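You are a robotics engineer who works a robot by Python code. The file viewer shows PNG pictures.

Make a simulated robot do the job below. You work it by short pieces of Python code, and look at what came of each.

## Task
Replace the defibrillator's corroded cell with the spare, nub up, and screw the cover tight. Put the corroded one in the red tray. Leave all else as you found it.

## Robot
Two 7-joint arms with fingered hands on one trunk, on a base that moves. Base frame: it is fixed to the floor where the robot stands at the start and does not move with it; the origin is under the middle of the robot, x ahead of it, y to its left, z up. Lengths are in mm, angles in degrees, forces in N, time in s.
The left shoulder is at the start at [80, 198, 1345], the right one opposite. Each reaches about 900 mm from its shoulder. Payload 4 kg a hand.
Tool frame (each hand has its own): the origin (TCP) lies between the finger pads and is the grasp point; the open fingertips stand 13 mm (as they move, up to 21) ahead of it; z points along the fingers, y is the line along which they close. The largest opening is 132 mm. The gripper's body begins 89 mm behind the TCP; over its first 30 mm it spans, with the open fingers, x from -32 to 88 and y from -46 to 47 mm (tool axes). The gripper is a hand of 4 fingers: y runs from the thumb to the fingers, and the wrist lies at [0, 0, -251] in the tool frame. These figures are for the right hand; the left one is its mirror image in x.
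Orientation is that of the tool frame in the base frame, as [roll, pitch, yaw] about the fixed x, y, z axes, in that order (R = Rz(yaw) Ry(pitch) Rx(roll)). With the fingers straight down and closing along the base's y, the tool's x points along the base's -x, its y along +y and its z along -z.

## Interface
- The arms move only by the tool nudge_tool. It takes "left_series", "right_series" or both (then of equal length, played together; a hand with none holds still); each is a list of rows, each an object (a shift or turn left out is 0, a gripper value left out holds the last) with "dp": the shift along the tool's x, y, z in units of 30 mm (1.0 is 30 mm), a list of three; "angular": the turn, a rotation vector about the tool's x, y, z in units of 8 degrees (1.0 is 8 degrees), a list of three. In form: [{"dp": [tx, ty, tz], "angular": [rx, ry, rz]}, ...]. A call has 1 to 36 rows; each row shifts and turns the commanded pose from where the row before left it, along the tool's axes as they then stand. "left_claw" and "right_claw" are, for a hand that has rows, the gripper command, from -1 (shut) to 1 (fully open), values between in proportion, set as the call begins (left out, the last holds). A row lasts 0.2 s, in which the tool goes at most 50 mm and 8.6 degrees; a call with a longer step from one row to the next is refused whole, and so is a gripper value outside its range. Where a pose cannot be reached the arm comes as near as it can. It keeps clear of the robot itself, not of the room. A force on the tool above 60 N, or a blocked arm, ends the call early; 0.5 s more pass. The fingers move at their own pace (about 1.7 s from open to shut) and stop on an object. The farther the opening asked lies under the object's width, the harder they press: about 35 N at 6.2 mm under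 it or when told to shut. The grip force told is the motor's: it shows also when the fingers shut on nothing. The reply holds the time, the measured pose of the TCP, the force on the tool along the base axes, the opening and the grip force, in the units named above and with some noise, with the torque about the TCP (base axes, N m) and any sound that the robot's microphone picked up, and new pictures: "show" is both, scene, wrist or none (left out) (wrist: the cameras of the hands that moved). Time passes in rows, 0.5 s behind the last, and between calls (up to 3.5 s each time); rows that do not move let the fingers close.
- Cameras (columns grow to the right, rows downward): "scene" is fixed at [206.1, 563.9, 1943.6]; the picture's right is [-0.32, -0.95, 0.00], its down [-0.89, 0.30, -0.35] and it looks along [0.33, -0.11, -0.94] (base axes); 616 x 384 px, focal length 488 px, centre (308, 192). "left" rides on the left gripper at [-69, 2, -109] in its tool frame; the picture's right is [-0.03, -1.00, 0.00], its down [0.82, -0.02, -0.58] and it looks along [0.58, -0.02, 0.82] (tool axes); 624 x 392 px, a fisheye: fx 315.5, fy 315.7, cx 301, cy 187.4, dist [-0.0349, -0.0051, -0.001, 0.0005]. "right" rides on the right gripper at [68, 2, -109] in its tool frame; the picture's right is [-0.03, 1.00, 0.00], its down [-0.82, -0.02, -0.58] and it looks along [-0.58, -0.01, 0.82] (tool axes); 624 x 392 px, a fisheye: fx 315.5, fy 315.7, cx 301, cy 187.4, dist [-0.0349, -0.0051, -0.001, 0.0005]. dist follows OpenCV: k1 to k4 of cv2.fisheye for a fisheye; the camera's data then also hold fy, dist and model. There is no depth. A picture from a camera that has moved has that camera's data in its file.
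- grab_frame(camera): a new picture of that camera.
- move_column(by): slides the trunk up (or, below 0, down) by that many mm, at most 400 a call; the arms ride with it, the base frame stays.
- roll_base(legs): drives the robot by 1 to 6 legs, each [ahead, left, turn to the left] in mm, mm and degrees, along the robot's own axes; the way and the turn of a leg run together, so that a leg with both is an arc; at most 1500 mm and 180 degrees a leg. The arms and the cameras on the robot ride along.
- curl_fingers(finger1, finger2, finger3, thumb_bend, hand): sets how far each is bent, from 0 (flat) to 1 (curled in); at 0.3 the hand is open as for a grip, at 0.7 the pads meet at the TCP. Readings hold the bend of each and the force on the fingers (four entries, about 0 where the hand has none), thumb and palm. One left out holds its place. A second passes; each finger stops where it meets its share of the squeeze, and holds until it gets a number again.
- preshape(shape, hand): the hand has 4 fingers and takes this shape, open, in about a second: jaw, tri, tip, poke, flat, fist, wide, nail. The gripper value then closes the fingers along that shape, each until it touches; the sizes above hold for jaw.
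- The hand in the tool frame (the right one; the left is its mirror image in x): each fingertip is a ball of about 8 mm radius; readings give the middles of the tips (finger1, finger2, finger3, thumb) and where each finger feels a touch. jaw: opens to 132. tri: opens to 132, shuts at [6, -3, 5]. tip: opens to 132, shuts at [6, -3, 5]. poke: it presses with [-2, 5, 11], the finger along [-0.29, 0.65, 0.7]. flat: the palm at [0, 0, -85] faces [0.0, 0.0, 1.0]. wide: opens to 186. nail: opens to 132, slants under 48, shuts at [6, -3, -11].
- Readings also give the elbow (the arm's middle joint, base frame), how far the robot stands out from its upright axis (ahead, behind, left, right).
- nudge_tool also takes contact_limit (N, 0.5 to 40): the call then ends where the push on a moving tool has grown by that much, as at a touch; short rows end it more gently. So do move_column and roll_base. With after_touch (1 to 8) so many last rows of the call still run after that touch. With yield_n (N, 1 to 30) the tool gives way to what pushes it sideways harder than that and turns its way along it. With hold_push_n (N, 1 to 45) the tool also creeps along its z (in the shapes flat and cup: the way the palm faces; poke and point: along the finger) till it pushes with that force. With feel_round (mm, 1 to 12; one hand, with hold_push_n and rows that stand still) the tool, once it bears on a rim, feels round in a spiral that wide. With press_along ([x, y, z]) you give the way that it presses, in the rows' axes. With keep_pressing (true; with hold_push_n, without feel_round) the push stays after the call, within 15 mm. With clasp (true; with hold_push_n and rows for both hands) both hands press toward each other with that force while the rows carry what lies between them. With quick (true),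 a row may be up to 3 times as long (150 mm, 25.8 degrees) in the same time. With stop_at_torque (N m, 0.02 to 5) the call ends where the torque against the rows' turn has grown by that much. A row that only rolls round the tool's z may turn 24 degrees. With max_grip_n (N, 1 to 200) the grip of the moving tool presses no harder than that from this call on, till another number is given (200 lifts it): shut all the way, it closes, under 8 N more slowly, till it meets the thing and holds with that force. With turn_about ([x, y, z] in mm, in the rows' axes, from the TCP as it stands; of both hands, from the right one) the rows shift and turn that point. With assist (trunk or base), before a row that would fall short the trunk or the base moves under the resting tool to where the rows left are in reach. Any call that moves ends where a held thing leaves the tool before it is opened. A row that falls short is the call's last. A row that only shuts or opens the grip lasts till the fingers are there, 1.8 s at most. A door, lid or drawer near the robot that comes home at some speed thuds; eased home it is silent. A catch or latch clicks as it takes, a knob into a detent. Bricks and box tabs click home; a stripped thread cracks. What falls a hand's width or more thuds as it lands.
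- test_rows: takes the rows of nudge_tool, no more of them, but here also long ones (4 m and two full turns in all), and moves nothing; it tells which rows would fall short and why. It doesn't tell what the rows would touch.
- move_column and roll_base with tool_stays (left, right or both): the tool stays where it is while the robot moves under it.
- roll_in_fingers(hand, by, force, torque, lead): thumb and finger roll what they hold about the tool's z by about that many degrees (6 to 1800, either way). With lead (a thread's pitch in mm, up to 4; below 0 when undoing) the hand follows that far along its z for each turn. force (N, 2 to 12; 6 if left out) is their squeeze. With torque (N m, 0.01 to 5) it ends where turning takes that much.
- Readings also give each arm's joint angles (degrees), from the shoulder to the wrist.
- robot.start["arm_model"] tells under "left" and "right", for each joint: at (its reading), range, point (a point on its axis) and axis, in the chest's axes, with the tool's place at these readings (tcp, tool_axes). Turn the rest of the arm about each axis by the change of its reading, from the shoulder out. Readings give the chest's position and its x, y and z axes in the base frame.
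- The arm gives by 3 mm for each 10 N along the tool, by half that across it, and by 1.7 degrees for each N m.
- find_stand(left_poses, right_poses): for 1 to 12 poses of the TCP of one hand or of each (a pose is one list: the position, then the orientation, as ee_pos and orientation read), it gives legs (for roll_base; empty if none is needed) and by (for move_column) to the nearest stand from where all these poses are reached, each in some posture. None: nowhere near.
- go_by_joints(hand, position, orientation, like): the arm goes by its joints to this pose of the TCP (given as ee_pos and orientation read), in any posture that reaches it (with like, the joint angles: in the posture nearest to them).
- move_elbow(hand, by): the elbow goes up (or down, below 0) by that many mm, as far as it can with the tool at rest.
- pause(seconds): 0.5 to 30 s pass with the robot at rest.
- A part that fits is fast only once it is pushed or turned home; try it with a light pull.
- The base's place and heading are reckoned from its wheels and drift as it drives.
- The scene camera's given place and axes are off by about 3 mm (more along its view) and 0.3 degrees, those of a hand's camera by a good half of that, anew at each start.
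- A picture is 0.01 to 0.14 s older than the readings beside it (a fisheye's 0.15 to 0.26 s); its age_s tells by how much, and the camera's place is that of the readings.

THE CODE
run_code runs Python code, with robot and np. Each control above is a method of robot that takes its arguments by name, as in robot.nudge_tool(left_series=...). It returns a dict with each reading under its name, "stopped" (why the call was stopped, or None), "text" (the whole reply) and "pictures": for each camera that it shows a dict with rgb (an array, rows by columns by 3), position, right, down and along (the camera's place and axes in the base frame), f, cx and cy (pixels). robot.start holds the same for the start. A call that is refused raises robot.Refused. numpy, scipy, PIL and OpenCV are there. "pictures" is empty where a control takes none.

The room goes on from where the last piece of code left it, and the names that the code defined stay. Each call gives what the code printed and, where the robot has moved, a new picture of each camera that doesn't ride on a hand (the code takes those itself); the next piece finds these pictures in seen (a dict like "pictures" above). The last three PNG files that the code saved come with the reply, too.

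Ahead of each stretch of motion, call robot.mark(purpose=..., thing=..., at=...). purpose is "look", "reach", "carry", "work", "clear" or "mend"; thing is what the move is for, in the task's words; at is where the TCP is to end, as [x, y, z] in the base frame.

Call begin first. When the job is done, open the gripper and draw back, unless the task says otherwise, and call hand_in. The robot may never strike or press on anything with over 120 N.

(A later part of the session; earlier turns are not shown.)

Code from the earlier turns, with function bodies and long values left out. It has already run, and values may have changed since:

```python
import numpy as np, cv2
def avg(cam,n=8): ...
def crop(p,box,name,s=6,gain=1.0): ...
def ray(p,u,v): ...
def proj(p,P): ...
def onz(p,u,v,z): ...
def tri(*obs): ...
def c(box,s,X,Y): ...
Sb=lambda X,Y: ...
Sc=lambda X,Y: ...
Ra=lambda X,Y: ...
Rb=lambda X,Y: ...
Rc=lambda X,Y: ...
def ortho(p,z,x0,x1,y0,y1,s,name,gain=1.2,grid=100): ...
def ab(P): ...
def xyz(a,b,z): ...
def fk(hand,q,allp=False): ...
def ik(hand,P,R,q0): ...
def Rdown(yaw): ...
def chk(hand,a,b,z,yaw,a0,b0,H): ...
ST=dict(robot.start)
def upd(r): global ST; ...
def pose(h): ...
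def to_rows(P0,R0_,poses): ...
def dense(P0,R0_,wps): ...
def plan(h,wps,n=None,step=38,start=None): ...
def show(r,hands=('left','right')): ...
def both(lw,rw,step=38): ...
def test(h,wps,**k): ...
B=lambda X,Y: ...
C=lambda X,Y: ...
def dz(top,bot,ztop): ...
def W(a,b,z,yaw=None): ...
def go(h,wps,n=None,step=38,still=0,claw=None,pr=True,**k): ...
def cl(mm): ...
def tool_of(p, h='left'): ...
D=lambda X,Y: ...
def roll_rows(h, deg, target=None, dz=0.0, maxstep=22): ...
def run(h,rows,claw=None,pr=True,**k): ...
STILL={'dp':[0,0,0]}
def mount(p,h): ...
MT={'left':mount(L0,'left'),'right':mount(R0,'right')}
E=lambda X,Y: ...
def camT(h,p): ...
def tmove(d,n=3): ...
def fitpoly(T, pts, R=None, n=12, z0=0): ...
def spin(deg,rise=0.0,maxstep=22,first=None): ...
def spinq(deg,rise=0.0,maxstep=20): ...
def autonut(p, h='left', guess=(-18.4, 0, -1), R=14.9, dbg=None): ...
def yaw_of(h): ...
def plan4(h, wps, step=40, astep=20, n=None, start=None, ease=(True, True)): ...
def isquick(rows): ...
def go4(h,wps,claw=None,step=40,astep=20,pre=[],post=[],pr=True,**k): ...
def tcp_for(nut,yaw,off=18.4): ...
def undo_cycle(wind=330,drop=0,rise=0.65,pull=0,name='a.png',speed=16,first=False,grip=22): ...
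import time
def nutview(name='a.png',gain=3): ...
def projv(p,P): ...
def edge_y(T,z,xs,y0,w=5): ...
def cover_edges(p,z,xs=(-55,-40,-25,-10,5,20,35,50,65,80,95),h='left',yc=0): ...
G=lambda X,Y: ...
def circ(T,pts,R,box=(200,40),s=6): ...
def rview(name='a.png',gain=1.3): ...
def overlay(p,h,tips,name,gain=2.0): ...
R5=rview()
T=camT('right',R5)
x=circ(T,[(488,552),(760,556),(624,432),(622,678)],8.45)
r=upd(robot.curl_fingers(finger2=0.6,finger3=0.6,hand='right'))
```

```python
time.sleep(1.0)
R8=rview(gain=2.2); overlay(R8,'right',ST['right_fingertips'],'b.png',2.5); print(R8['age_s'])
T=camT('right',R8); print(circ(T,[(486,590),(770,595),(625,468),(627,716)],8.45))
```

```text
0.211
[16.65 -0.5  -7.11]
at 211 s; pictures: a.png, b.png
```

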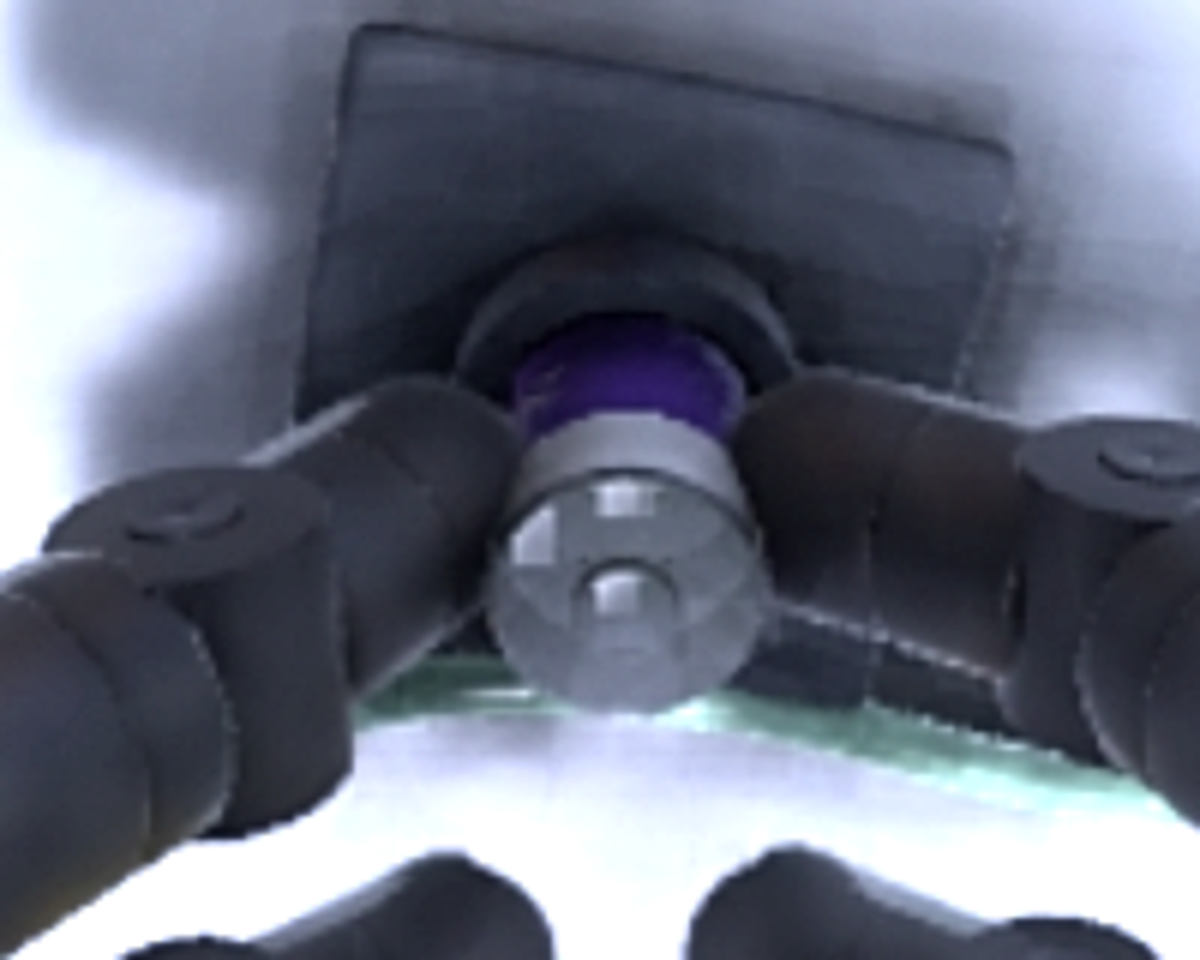

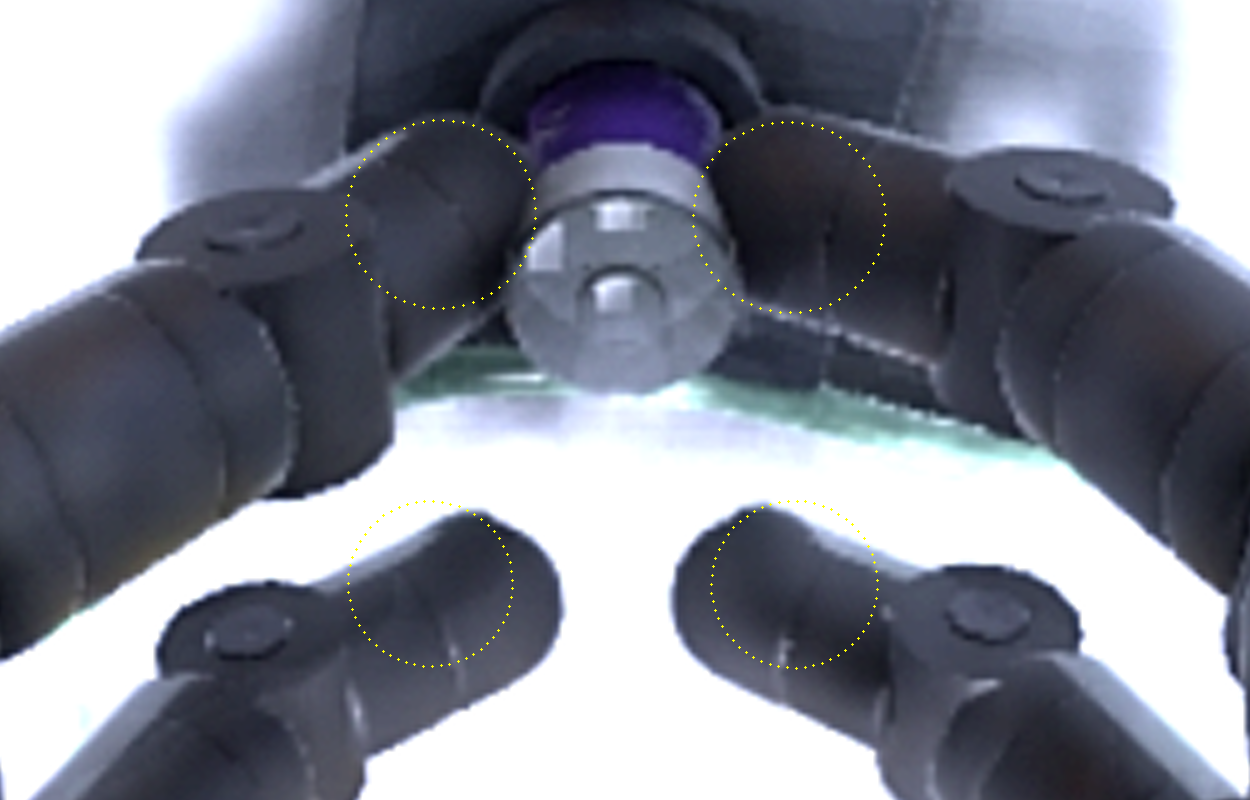

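```python
robot.mark(purpose='carry',thing="spare cell",at=list(xyz(673,337,910)))
r=run('right',[{'dp':[0,0,-x/30]} for x in(2,4,5,5,5,4)]+[STILL],contact_limit=7); print(r.get('right_touch'),r['right_bend'],r['right_shape'])
R9=rview(gain=1.8)
```

```text
t 212.4 stopped: None
right pos [737.1, -189.2, 879.1] ab [ 597.24 -471.61  879.1 ] ori [180.0, -0.1, 114.3] F [1.1, 0.3, 0.0] M [-0.02, -0.01, 0.01] open 11.5 grip 13.9 
   tips [[18.0, 12.6, 3.6], [-17.9, 14.7, 5.2], [-18.3, -18.6, 5.0], [18.2, -14.7, 5.3]] ff [13.2, 0.1, 0.1, 0.0, 13.6, 0.0] q [55.4, 30.6, 26.6, 38.1, 140.9, 117.1, 84.9]
right joints allow a turn about the tool's z of: [90.0, -260.0]
[[16.7, 7.9, 5.3], None, None, [18.3, -8.3, 5.8]] [0.68, 0.66, 0.64, 0.66] fingers
at 212 s; pictures: scene, a.png
```

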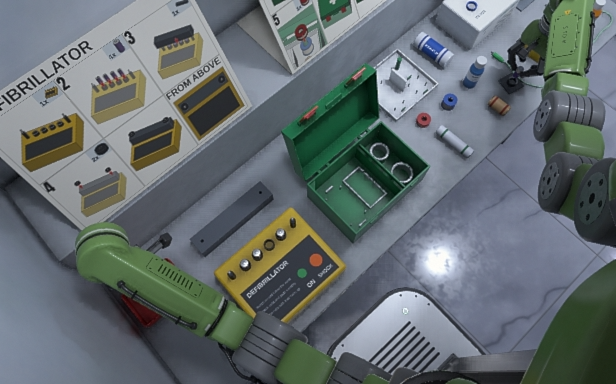

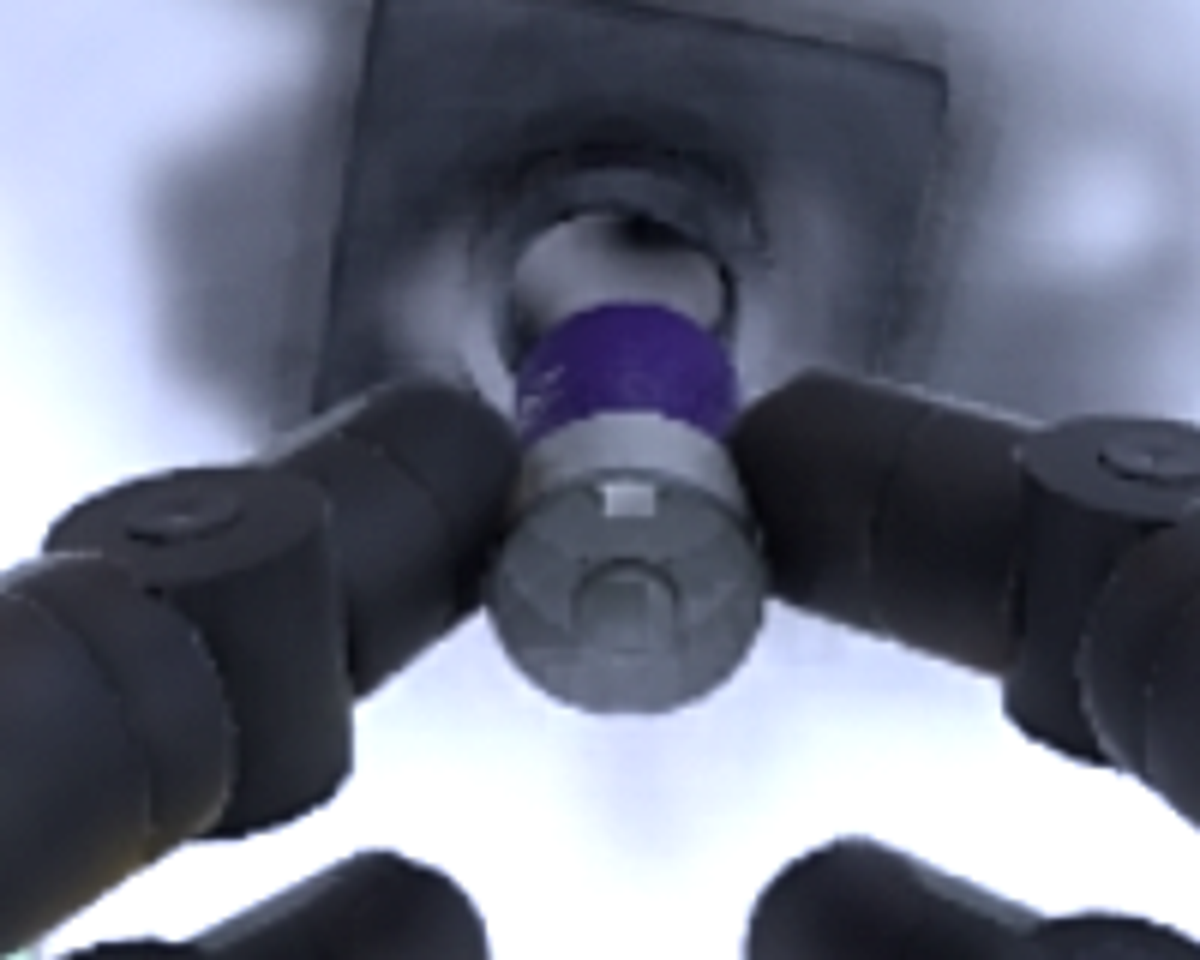

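```python
r=upd(robot.curl_fingers(finger2=0.57,finger3=0.57,hand='right')); show(r,['right']); print(r.get('right_touch'),r['right_bend'],r['right_shape'])
R10=rview(gain=1.8)
SOCK=np.array([673.3,318.6])
tt=SOCK+np.array([0,17.0])
wps=[(596,-455,945,118),(585,-330,1000,150),(585,-100,1005,200),(600,130,1005,252),(660,300,990,290),(tt[0],tt[1],945,294)]
rows=plan4('right',wps,step=40,astep=8.2); print(len(rows),robot.test_rows(right_series=rows)['text'])
```

```text
t 213.3 stopped: None
right pos [736.7, -187.5, 878.4] ab [ 597.57 -469.89  878.4 ] ori [180.0, -0.2, 114.3] F [0.0, 0.5, 0.2] M [-0.03, -0.01, -0.03] open 11.4 grip 13.4 
   tips [[18.0, 12.6, 3.6], [-17.6, 29.5, 5.1], [-18.3, -30.7, 4.4], [17.1, -12.3, 4.6]] ff [13.5, 0.0, 0.1, 0.0, 13.8, 0.0] q [55.4, 30.6, 26.6, 38.1, 140.9, 117.1, 84.9]
[[16.8, 7.8, 4.1], None, None, [17.9, -8.8, 5.6]] [0.67, 0.57, 0.56, 0.66] fingers
27 right hand would fall short: row 12, 13, 14, 15 (row 12: the arm would meet the robot's body; short by 11.0 mm and 2.0 degrees; another posture of the arm reaches the last pose; with assist the robot looks for a place from which the rows are in reach)
right fingertips at the last pose, as now bent (base frame): [[476.0, 559.0, 939.0], [446.0, 585.0, 938.0], [501.0, 610.0, 938.0], [499.0, 569.0, 938.0]]
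at 213 s; pictures: scene, a.png
```

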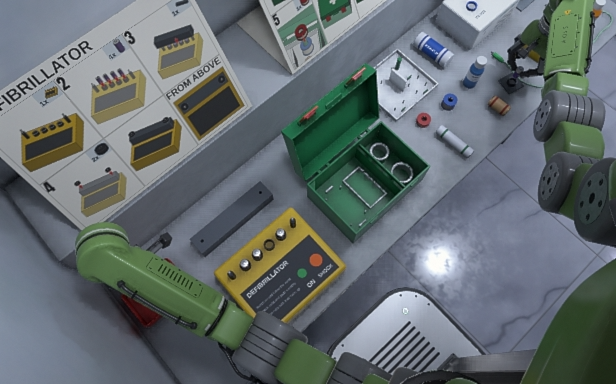

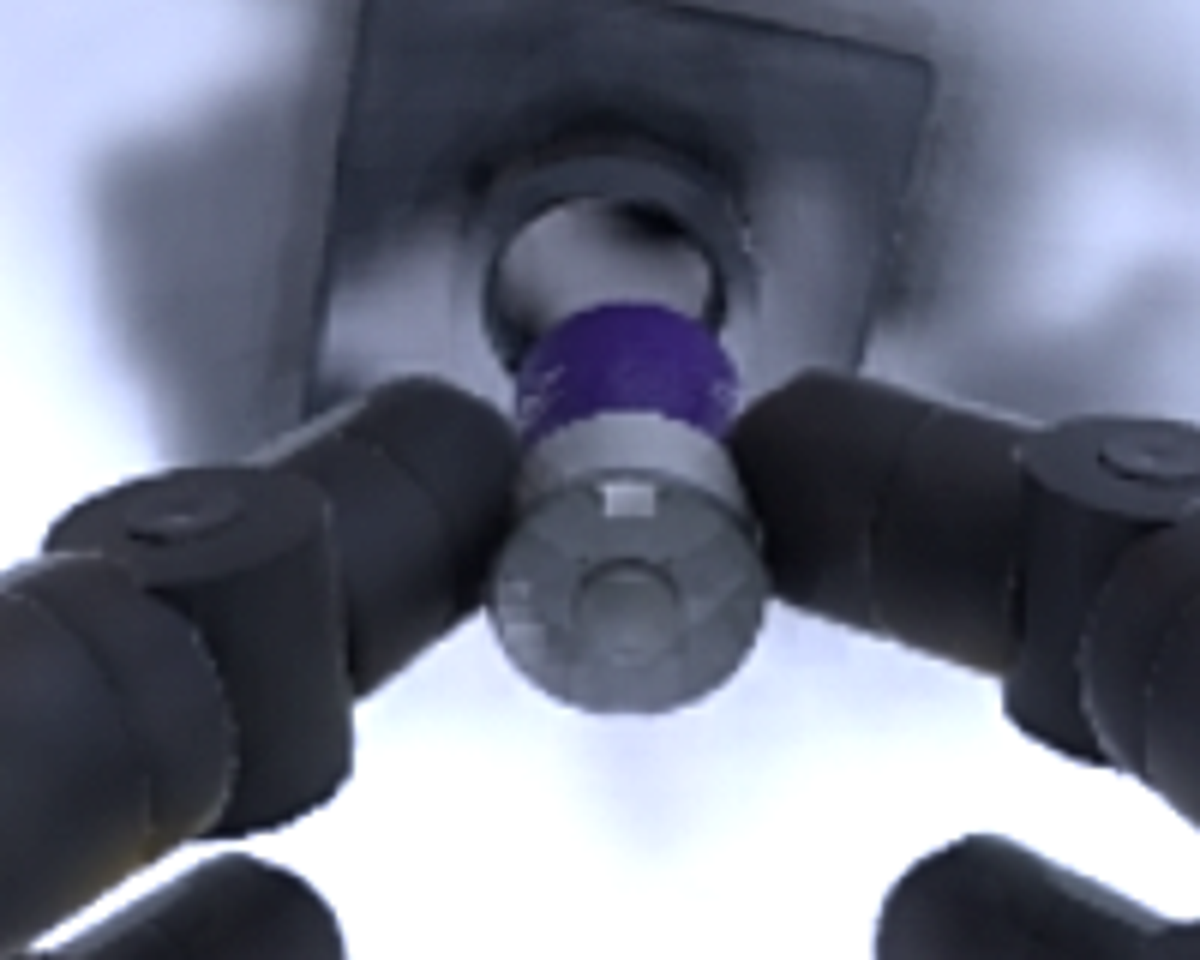

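```python
wps=[(598,-455,940,118),(612,-330,970,150),(628,-100,972,200),(630,130,972,252),(645,280,972,286),(tt[0],tt[1],942,294)]
rows=plan4('right',wps,step=40,astep=8.2); t=robot.test_rows(right_series=rows)['text'].split('\n')[0]; print(len(rows),t)
if 'every' in t:
    r=run('right',rows+[STILL]*2)
    R11=rview(gain=1.3); crop(R11,(0,0,624,392),'b.png',2,1.2)
```

```text
26 every row is in reach
t 219.8 stopped: None
right pos [479.9, 578.8, 938.4] ab [673.25 334.74 938.4 ] ori [-179.8, -0.1, -66.2] F [0.0, -0.3, -0.2] M [0.05, -0.01, 0.0] open 11.2 grip 13.7 
   tips [[18.0, 12.6, 3.6], [-18.1, 30.8, 4.7], [-17.2, -31.8, 5.1], [17.1, -12.3, 4.6]] ff [13.3, 0.1, 0.1, 0.0, 13.6, 0.0] q [-42.1, 15.5, 54.1, 32.8, 133.8, 128.1, -3.9]
right joints allow a turn about the tool's z of: [190.0, -170.0]
at 220 s; pictures: scene, a.png, b.png
```

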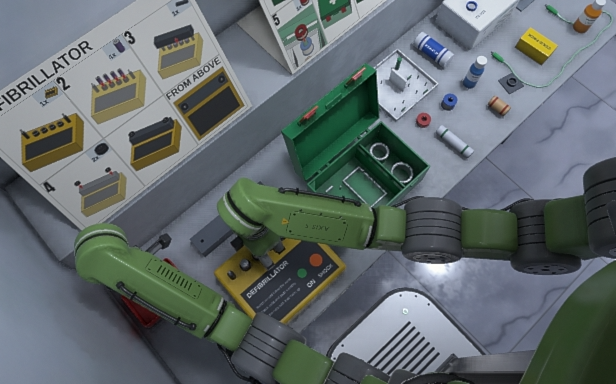

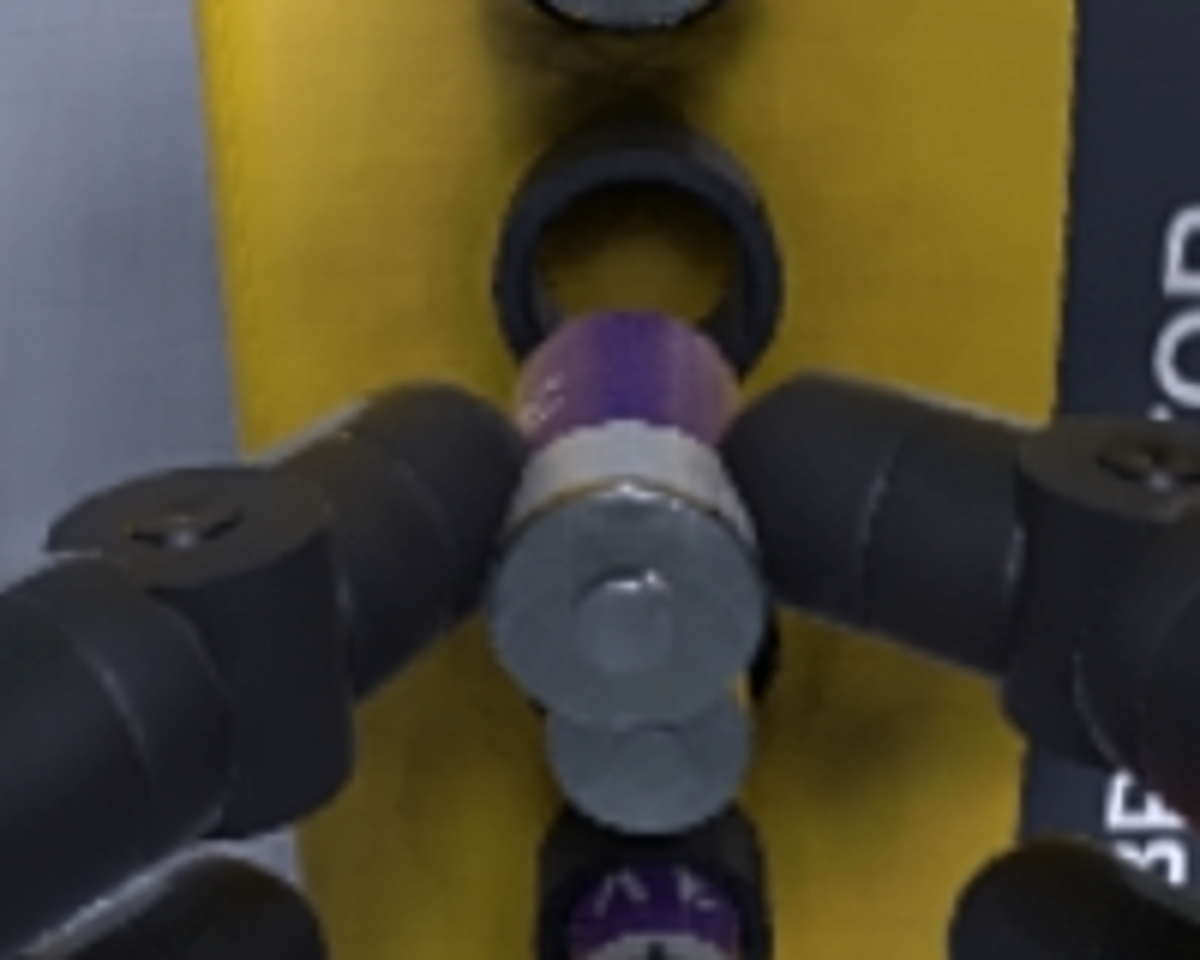

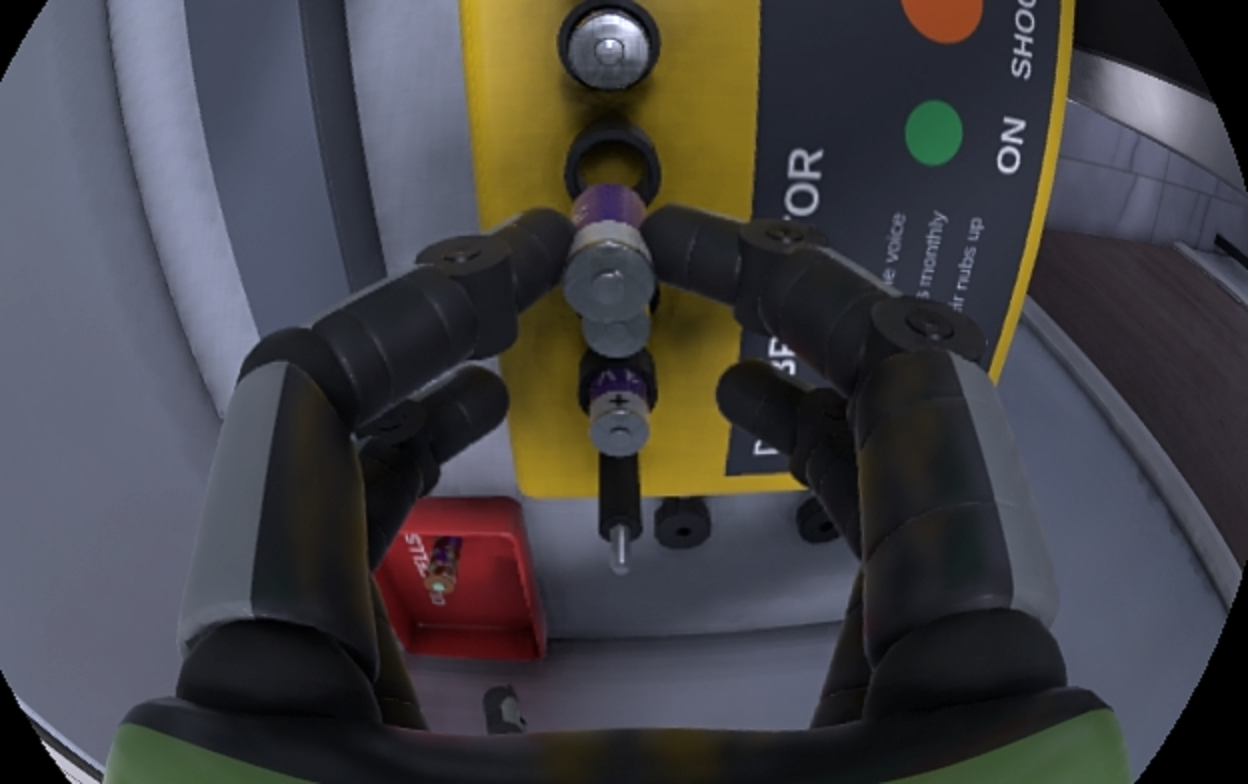

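```python
T=camT('right',R11); g=lambda X,Y,z:onz(T,*c((200,40),6,X,Y),z)
top=circ(T,[(486,605),(768,605),(627,480),(627,730)],8.45); print('top',top)
for zt in(-3.5,-5,-6.5):
    print(zt,'top',(g(627,480,zt)+g(627,730,zt))/2,np.linalg.norm(g(486,605,zt)-g(768,605,zt)),'bottom centre',g(627,311,zt+33)-[8.3,0,0])
for z in(42,44.5,47):
    print(z,'rim dia',np.linalg.norm(g(492,290,z)-g(785,285,z)),'inner',np.linalg.norm(g(532,285,z)-g(742,285,z)),'mid y',(g(492,290,z)+g(785,285,z))[1]/2,'x from outer front',g(637,148,z)[0]-12,'inner front',g(637,183,z)[0])
for z in(24,26.5,29): print(z,'c1',onz(T,609/2,49/2,z),'c3',g(648,742,z),'c4',onz(T,619/2,432/2,z))
crop(R11,(270,50,345,125),'a.png',14,2.5)
```

```text
top [16.04 -0.58 -7.65]
-3.5 top [13.92 -0.58 -3.5 ] 17.59826553199506 bottom centre [14.56 -0.02 29.5 ]
-5 top [14.69 -0.58 -5.  ] 17.348053225852954 bottom centre [15.04 -0.03 28.  ]
-6.5 top [15.45 -0.58 -6.5 ] 17.09784091971084 bottom centre [15.53 -0.04 26.5 ]
42 rim dia 24.199415924166292 inner 17.31659944624548 mid y 1.0497313237613914 x from outer front 20.976131130029387 inner front 29.979753433687613
44.5 rim dia 24.600068505692228 inner 17.60329811257405 mid y 1.0795281999826072 x from outer front 20.402888267943787 inner front 29.356901669344694
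47 rim dia 25.000721087218157 inner 17.889996778902614 mid y 1.109325076203822 x from outer front 19.829645405858173 inner front 28.73404990500177
24 c1 [54.91  0.59 24.  ] c3 [-12.33   0.96  24.  ] c4 [-46.03   1.4   24.  ]
26.5 c1 [54.68  0.62 26.5 ] c3 [-13.83   0.99  26.5 ] c4 [-48.16   1.44  26.5 ]
29 c1 [54.44  0.64 29.  ] c3 [-15.33   1.02  29.  ] c4 [-50.3    1.48  29.  ]
at 220 s; pictures: a.png
```

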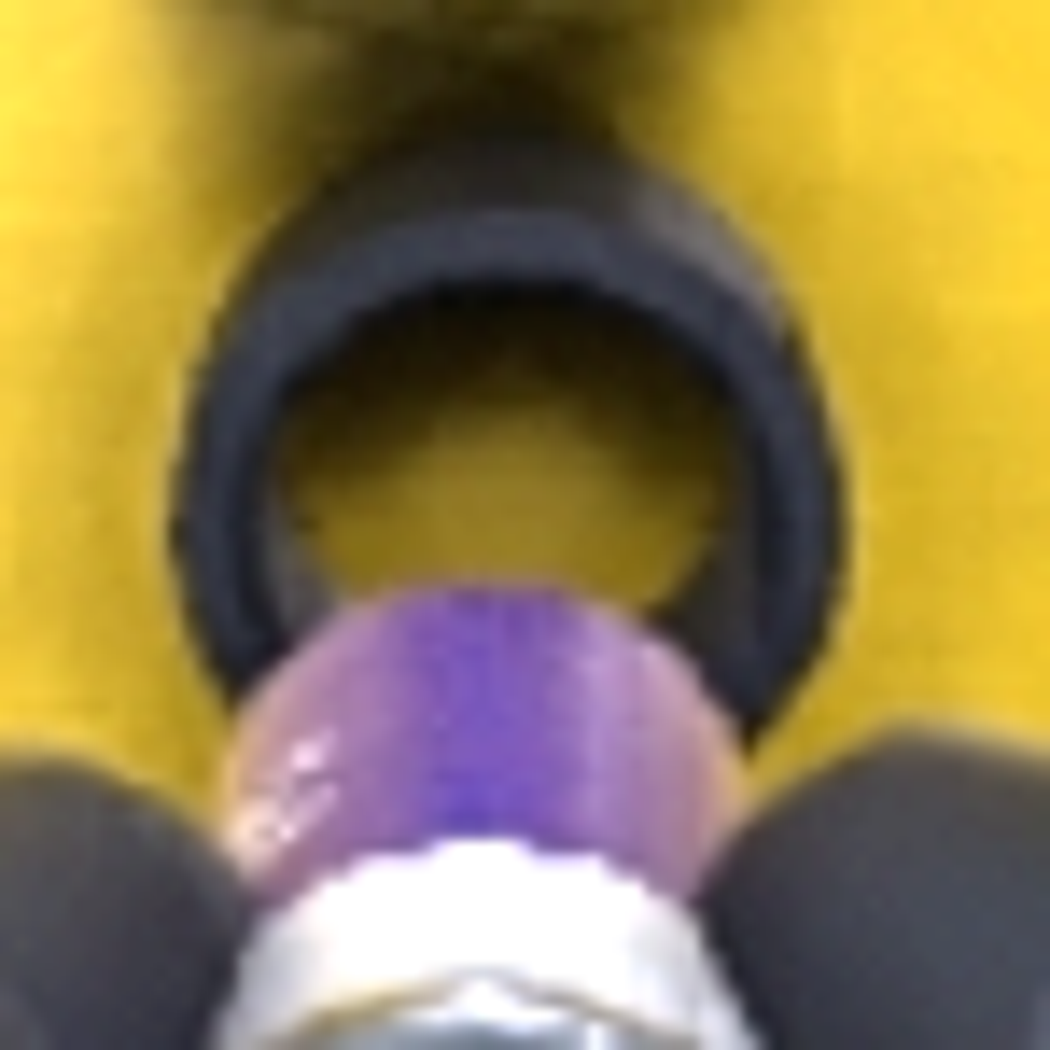

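```python
r=run('right',tmove([5.3,1.0,12.5],3)+[STILL]*2)
R12=rview(gain=1.5); crop(R12,(270,55,345,130),'b.png',14,2.5)
```

```text
t 221.0 stopped: None
right pos [480.7, 575.0, 927.6] ab [672.44 330.94 927.6 ] ori [-179.7, -0.1, -66.2] F [1.2, -0.8, 0.1] M [-0.01, -0.01, 0.0] open 11.1 grip 13.4 
   tips [[18.0, 12.6, 3.6], [-18.1, 30.8, 4.7], [-17.2, -31.8, 5.1], [17.1, -12.3, 4.6]] ff [13.2, 0.0, 0.0, 0.1, 13.6, 0.1] q [-41.8, 14.4, 53.3, 33.9, 134.7, 126.7, -3.3]
right joints allow a turn about the tool's z of: [190.0, -170.0]
at 221 s; pictures: scene, a.png, b.png
```

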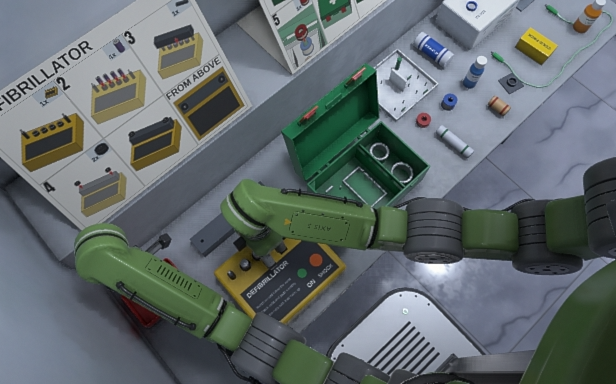

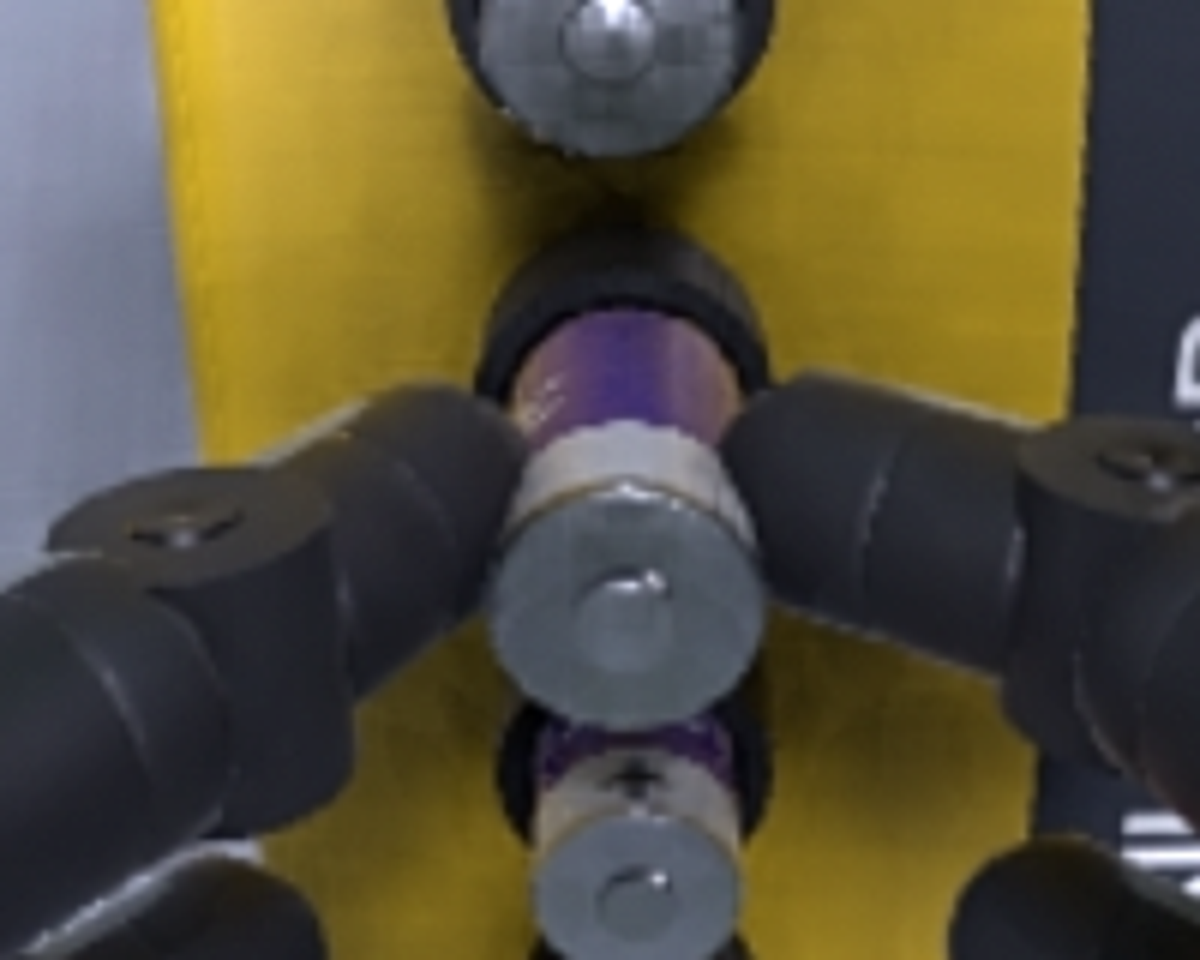

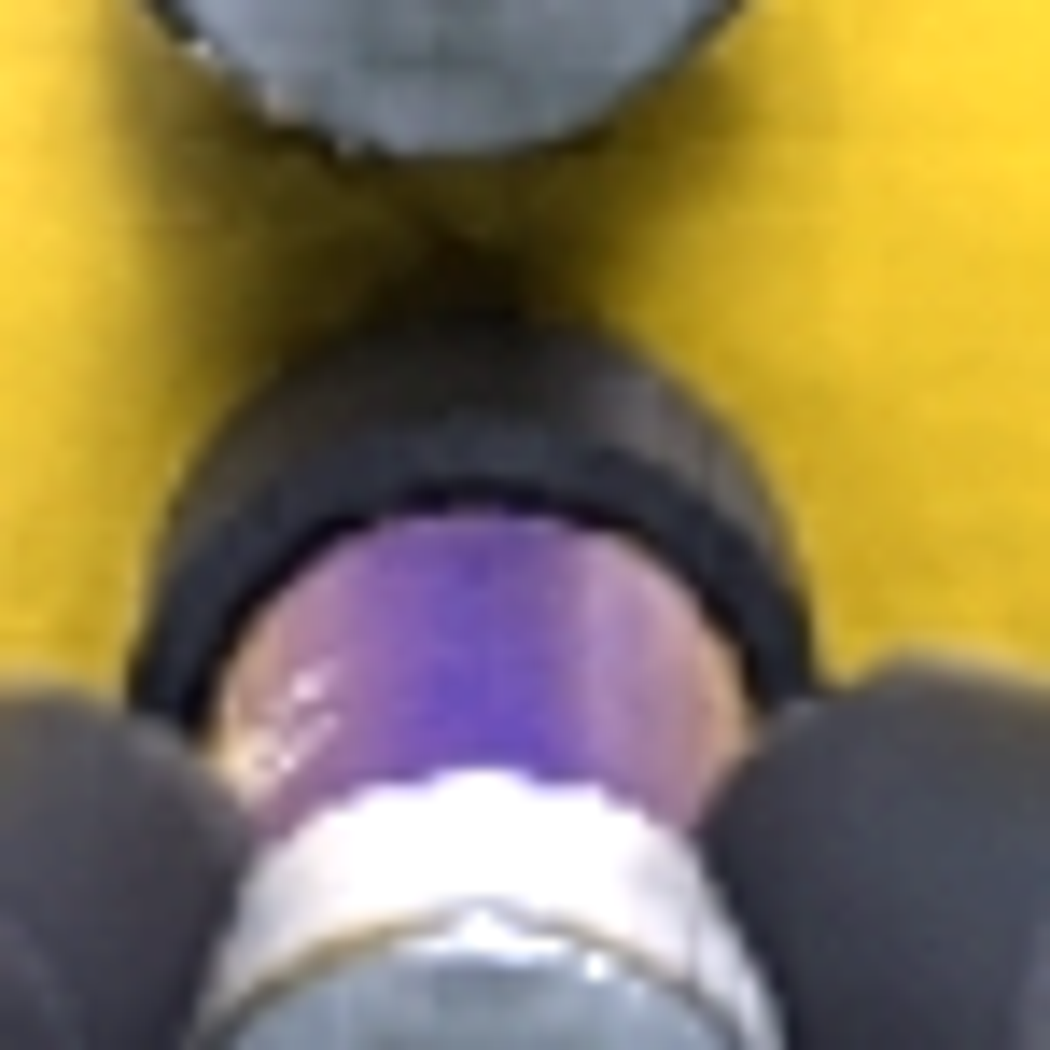

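```python
T=camT('right',R12)
for z in(31,32,33): print(z,onz(T,304,85,z)-[12.1,0,0],onz(T,304,89.8,z)-[9.4,0,0])
print('c1,c3 mid',(onz(T,*c((200,40),6,608,35),14)+onz(T,*c((200,40),6,638,895),14))/2,onz(T,*c((200,40),6,608,35),14)-onz(T,*c((200,40),6,638,895),14))
dx=float(np.clip(onz(T,304,85,32)[0]-12.1-15.0,-1,1))
robot.mark(purpose='work',thing="spare cell",at=list(xyz(672.5,331,909)))
rows=[{'dp':[dx/30,-0.2/30,1.5/30]}]+[{'dp':[0,0,2/30]}]*9
r=run('right',rows,contact_limit=5); print(dx,r.get('right_touch'))
R13=rview(gain=1.5)
```

```text
31 [13.64 -0.17 31.  ] [13.98 -0.22 31.  ]
32 [13.34 -0.17 32.  ] [13.67 -0.22 32.  ]
33 [13.04 -0.16 33.  ] [13.35 -0.21 33.  ]
c1,c3 mid [13.33 -0.53 14.  ] [67.76 -0.77  0.  ]
t 223.3 stopped: stopped in row 9 (right hand): the force on the tool changed by as much as was asked; the commanded pose now lies on the row's line, as far along as the tool got
right pos [481.5, 575.3, 917.8] ab [673.29 330.89 917.8 ] ori [-179.7, -0.1, -66.2] F [-0.3, 2.1, -0.6] M [0.05, -0.05, 0.01] open 11.1 grip 14.0 
   tips [[18.0, 12.6, 3.6], [-18.1, 30.8, 4.7], [-17.2, -31.8, 5.1], [17.9, -12.3, 4.0]] ff [13.6, 0.0, 0.1, 0.0, 14.5, 0.1] q [-41.9, 14.7, 51.6, 34.4, 135.7, 125.0, -2.1]
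right joints allow a turn about the tool's z of: [180.0, -180.0] | stopped in row 9 (right hand): the force on the tool changed by as much as was asked; the commanded pose now lies on the row's line, as far along as the tool got
-1.0 [[16.2, 7.9, 4.7], None, None, [17.6, -8.5, 4.2]]
at 223 s; pictures: scene, a.png
```

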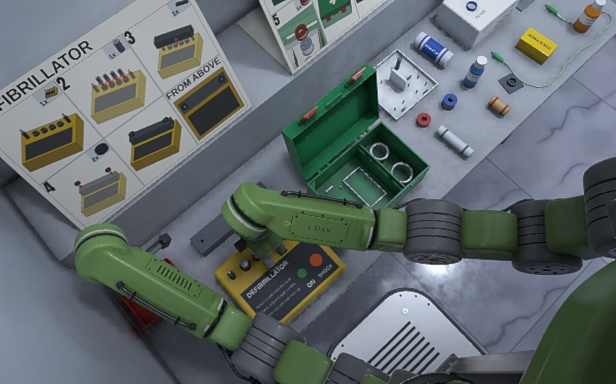

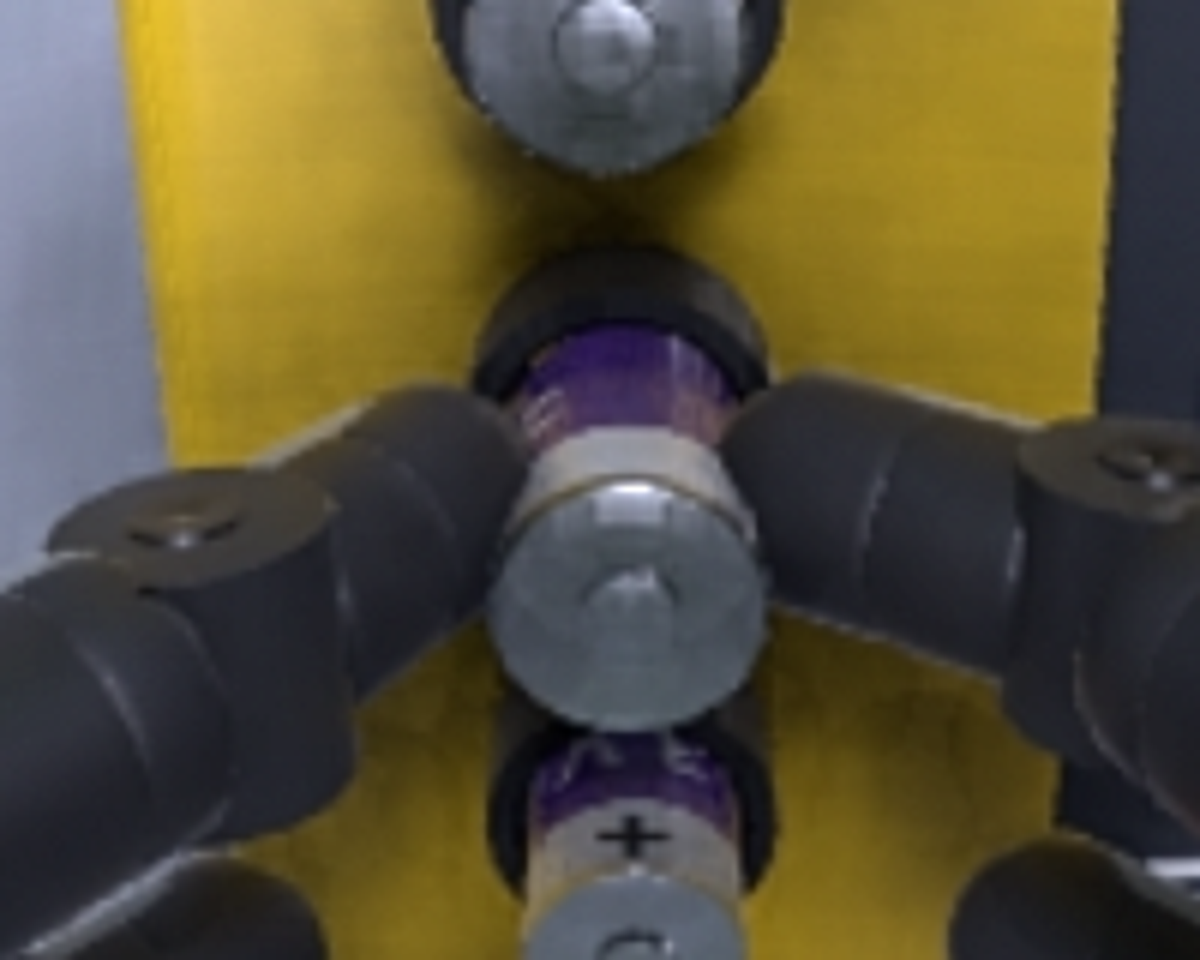

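```python
T=camT('right',R13); g=lambda X,Y,z:onz(T,*c((200,40),6,X,Y),z)
for z in(21,22.5,24): print(z,g(622,288,z)-[12.1,0,0],g(622,322,z)-[9.4,0,0], 'base',g(622,243,z+14)-[12.1,0,0])
for z in(3,4.5,6): print(z,g(604,45,z)-[34,0,0],g(635,875,z+1.2)+[34-8.4,0,0])
print((g(627,476,-5)+g(627,732,-5))/2)
crop(R13,(270,60,345,135),'b.png',14,2.5)
```

```text
21 [15.27 -0.38 21.  ] [15.37 -0.44 21.  ] base [14.7  -0.26 35.  ]
22.5 [14.8  -0.38 22.5 ] [14.88 -0.44 22.5 ] base [14.27 -0.26 36.5 ]
24 [14.34 -0.37 24.  ] [14.38 -0.43 24.  ] base [13.85 -0.25 38.  ]
3 [14.42 -1.15  3.  ] [13.88 -0.38  4.2 ]
4.5 [14.16 -1.16  4.5 ] [12.83 -0.38  5.7 ]
6 [13.91 -1.16  6.  ] [11.78 -0.37  7.2 ]
[14.74 -0.58 -5.  ]
at 223 s; pictures: b.png
```

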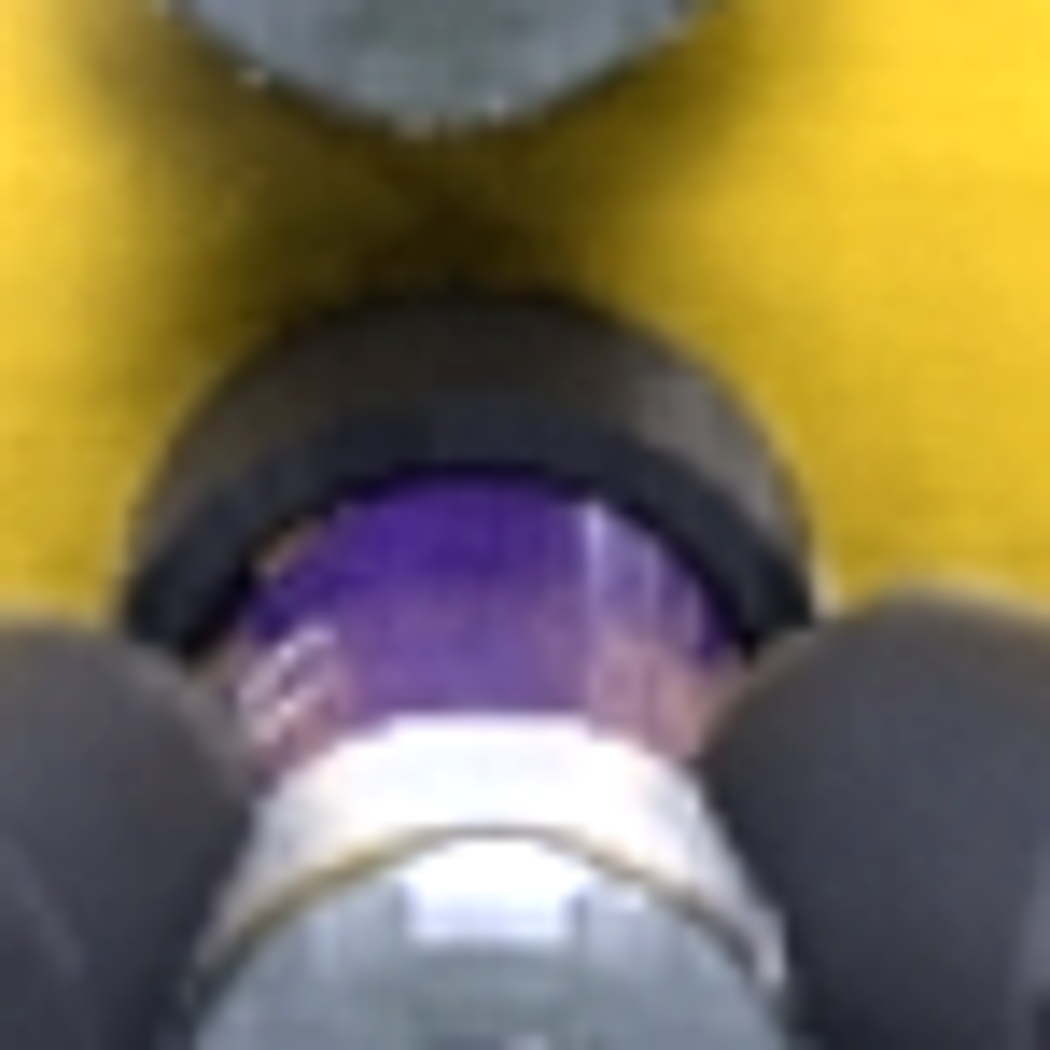

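```python
rows=[{'dp':[-1.3/30,0,0.5/30]}]+[{'dp':[0,0,1.8/30]}]*7+[STILL]
r=run('right',rows,contact_limit=5); print(r.get('right_touch'))
R14=rview(gain=1.5); crop(R14,(0,0,624,392),'b.png',2,1.2)
```

```text
t 225.6 stopped: stopped in row 9 (right hand): the force on the tool changed by as much as was asked; the commanded pose now lies on the row's line, as far along as the tool got
right pos [479.9, 576.3, 907.8] ab [672.23 332.46 907.8 ] ori [-179.5, -0.4, -66.0] F [0.7, 1.5, -0.3] M [0.01, -0.03, 0.01] open 10.9 grip 14.4 
   tips [[17.6, 12.1, 3.1], [-18.1, 30.8, 4.7], [-17.2, -31.8, 5.1], [17.9, -12.3, 4.0]] ff [13.5, 0.1, 0.0, 0.0, 15.0, 0.1] q [-42.1, 14.9, 49.8, 34.8, 136.7, 123.1, -0.9]
right joints allow a turn about the tool's z of: [180.0, -180.0] | stopped in row 9 (right hand): the force on the tool changed by as much as was asked; the commanded pose now lies on the row's line, as far along as the tool got
[[17.4, 7.4, 3.9], None, None, [16.4, -9.9, 5.0]]
at 226 s; pictures: scene, a.png, b.png
```

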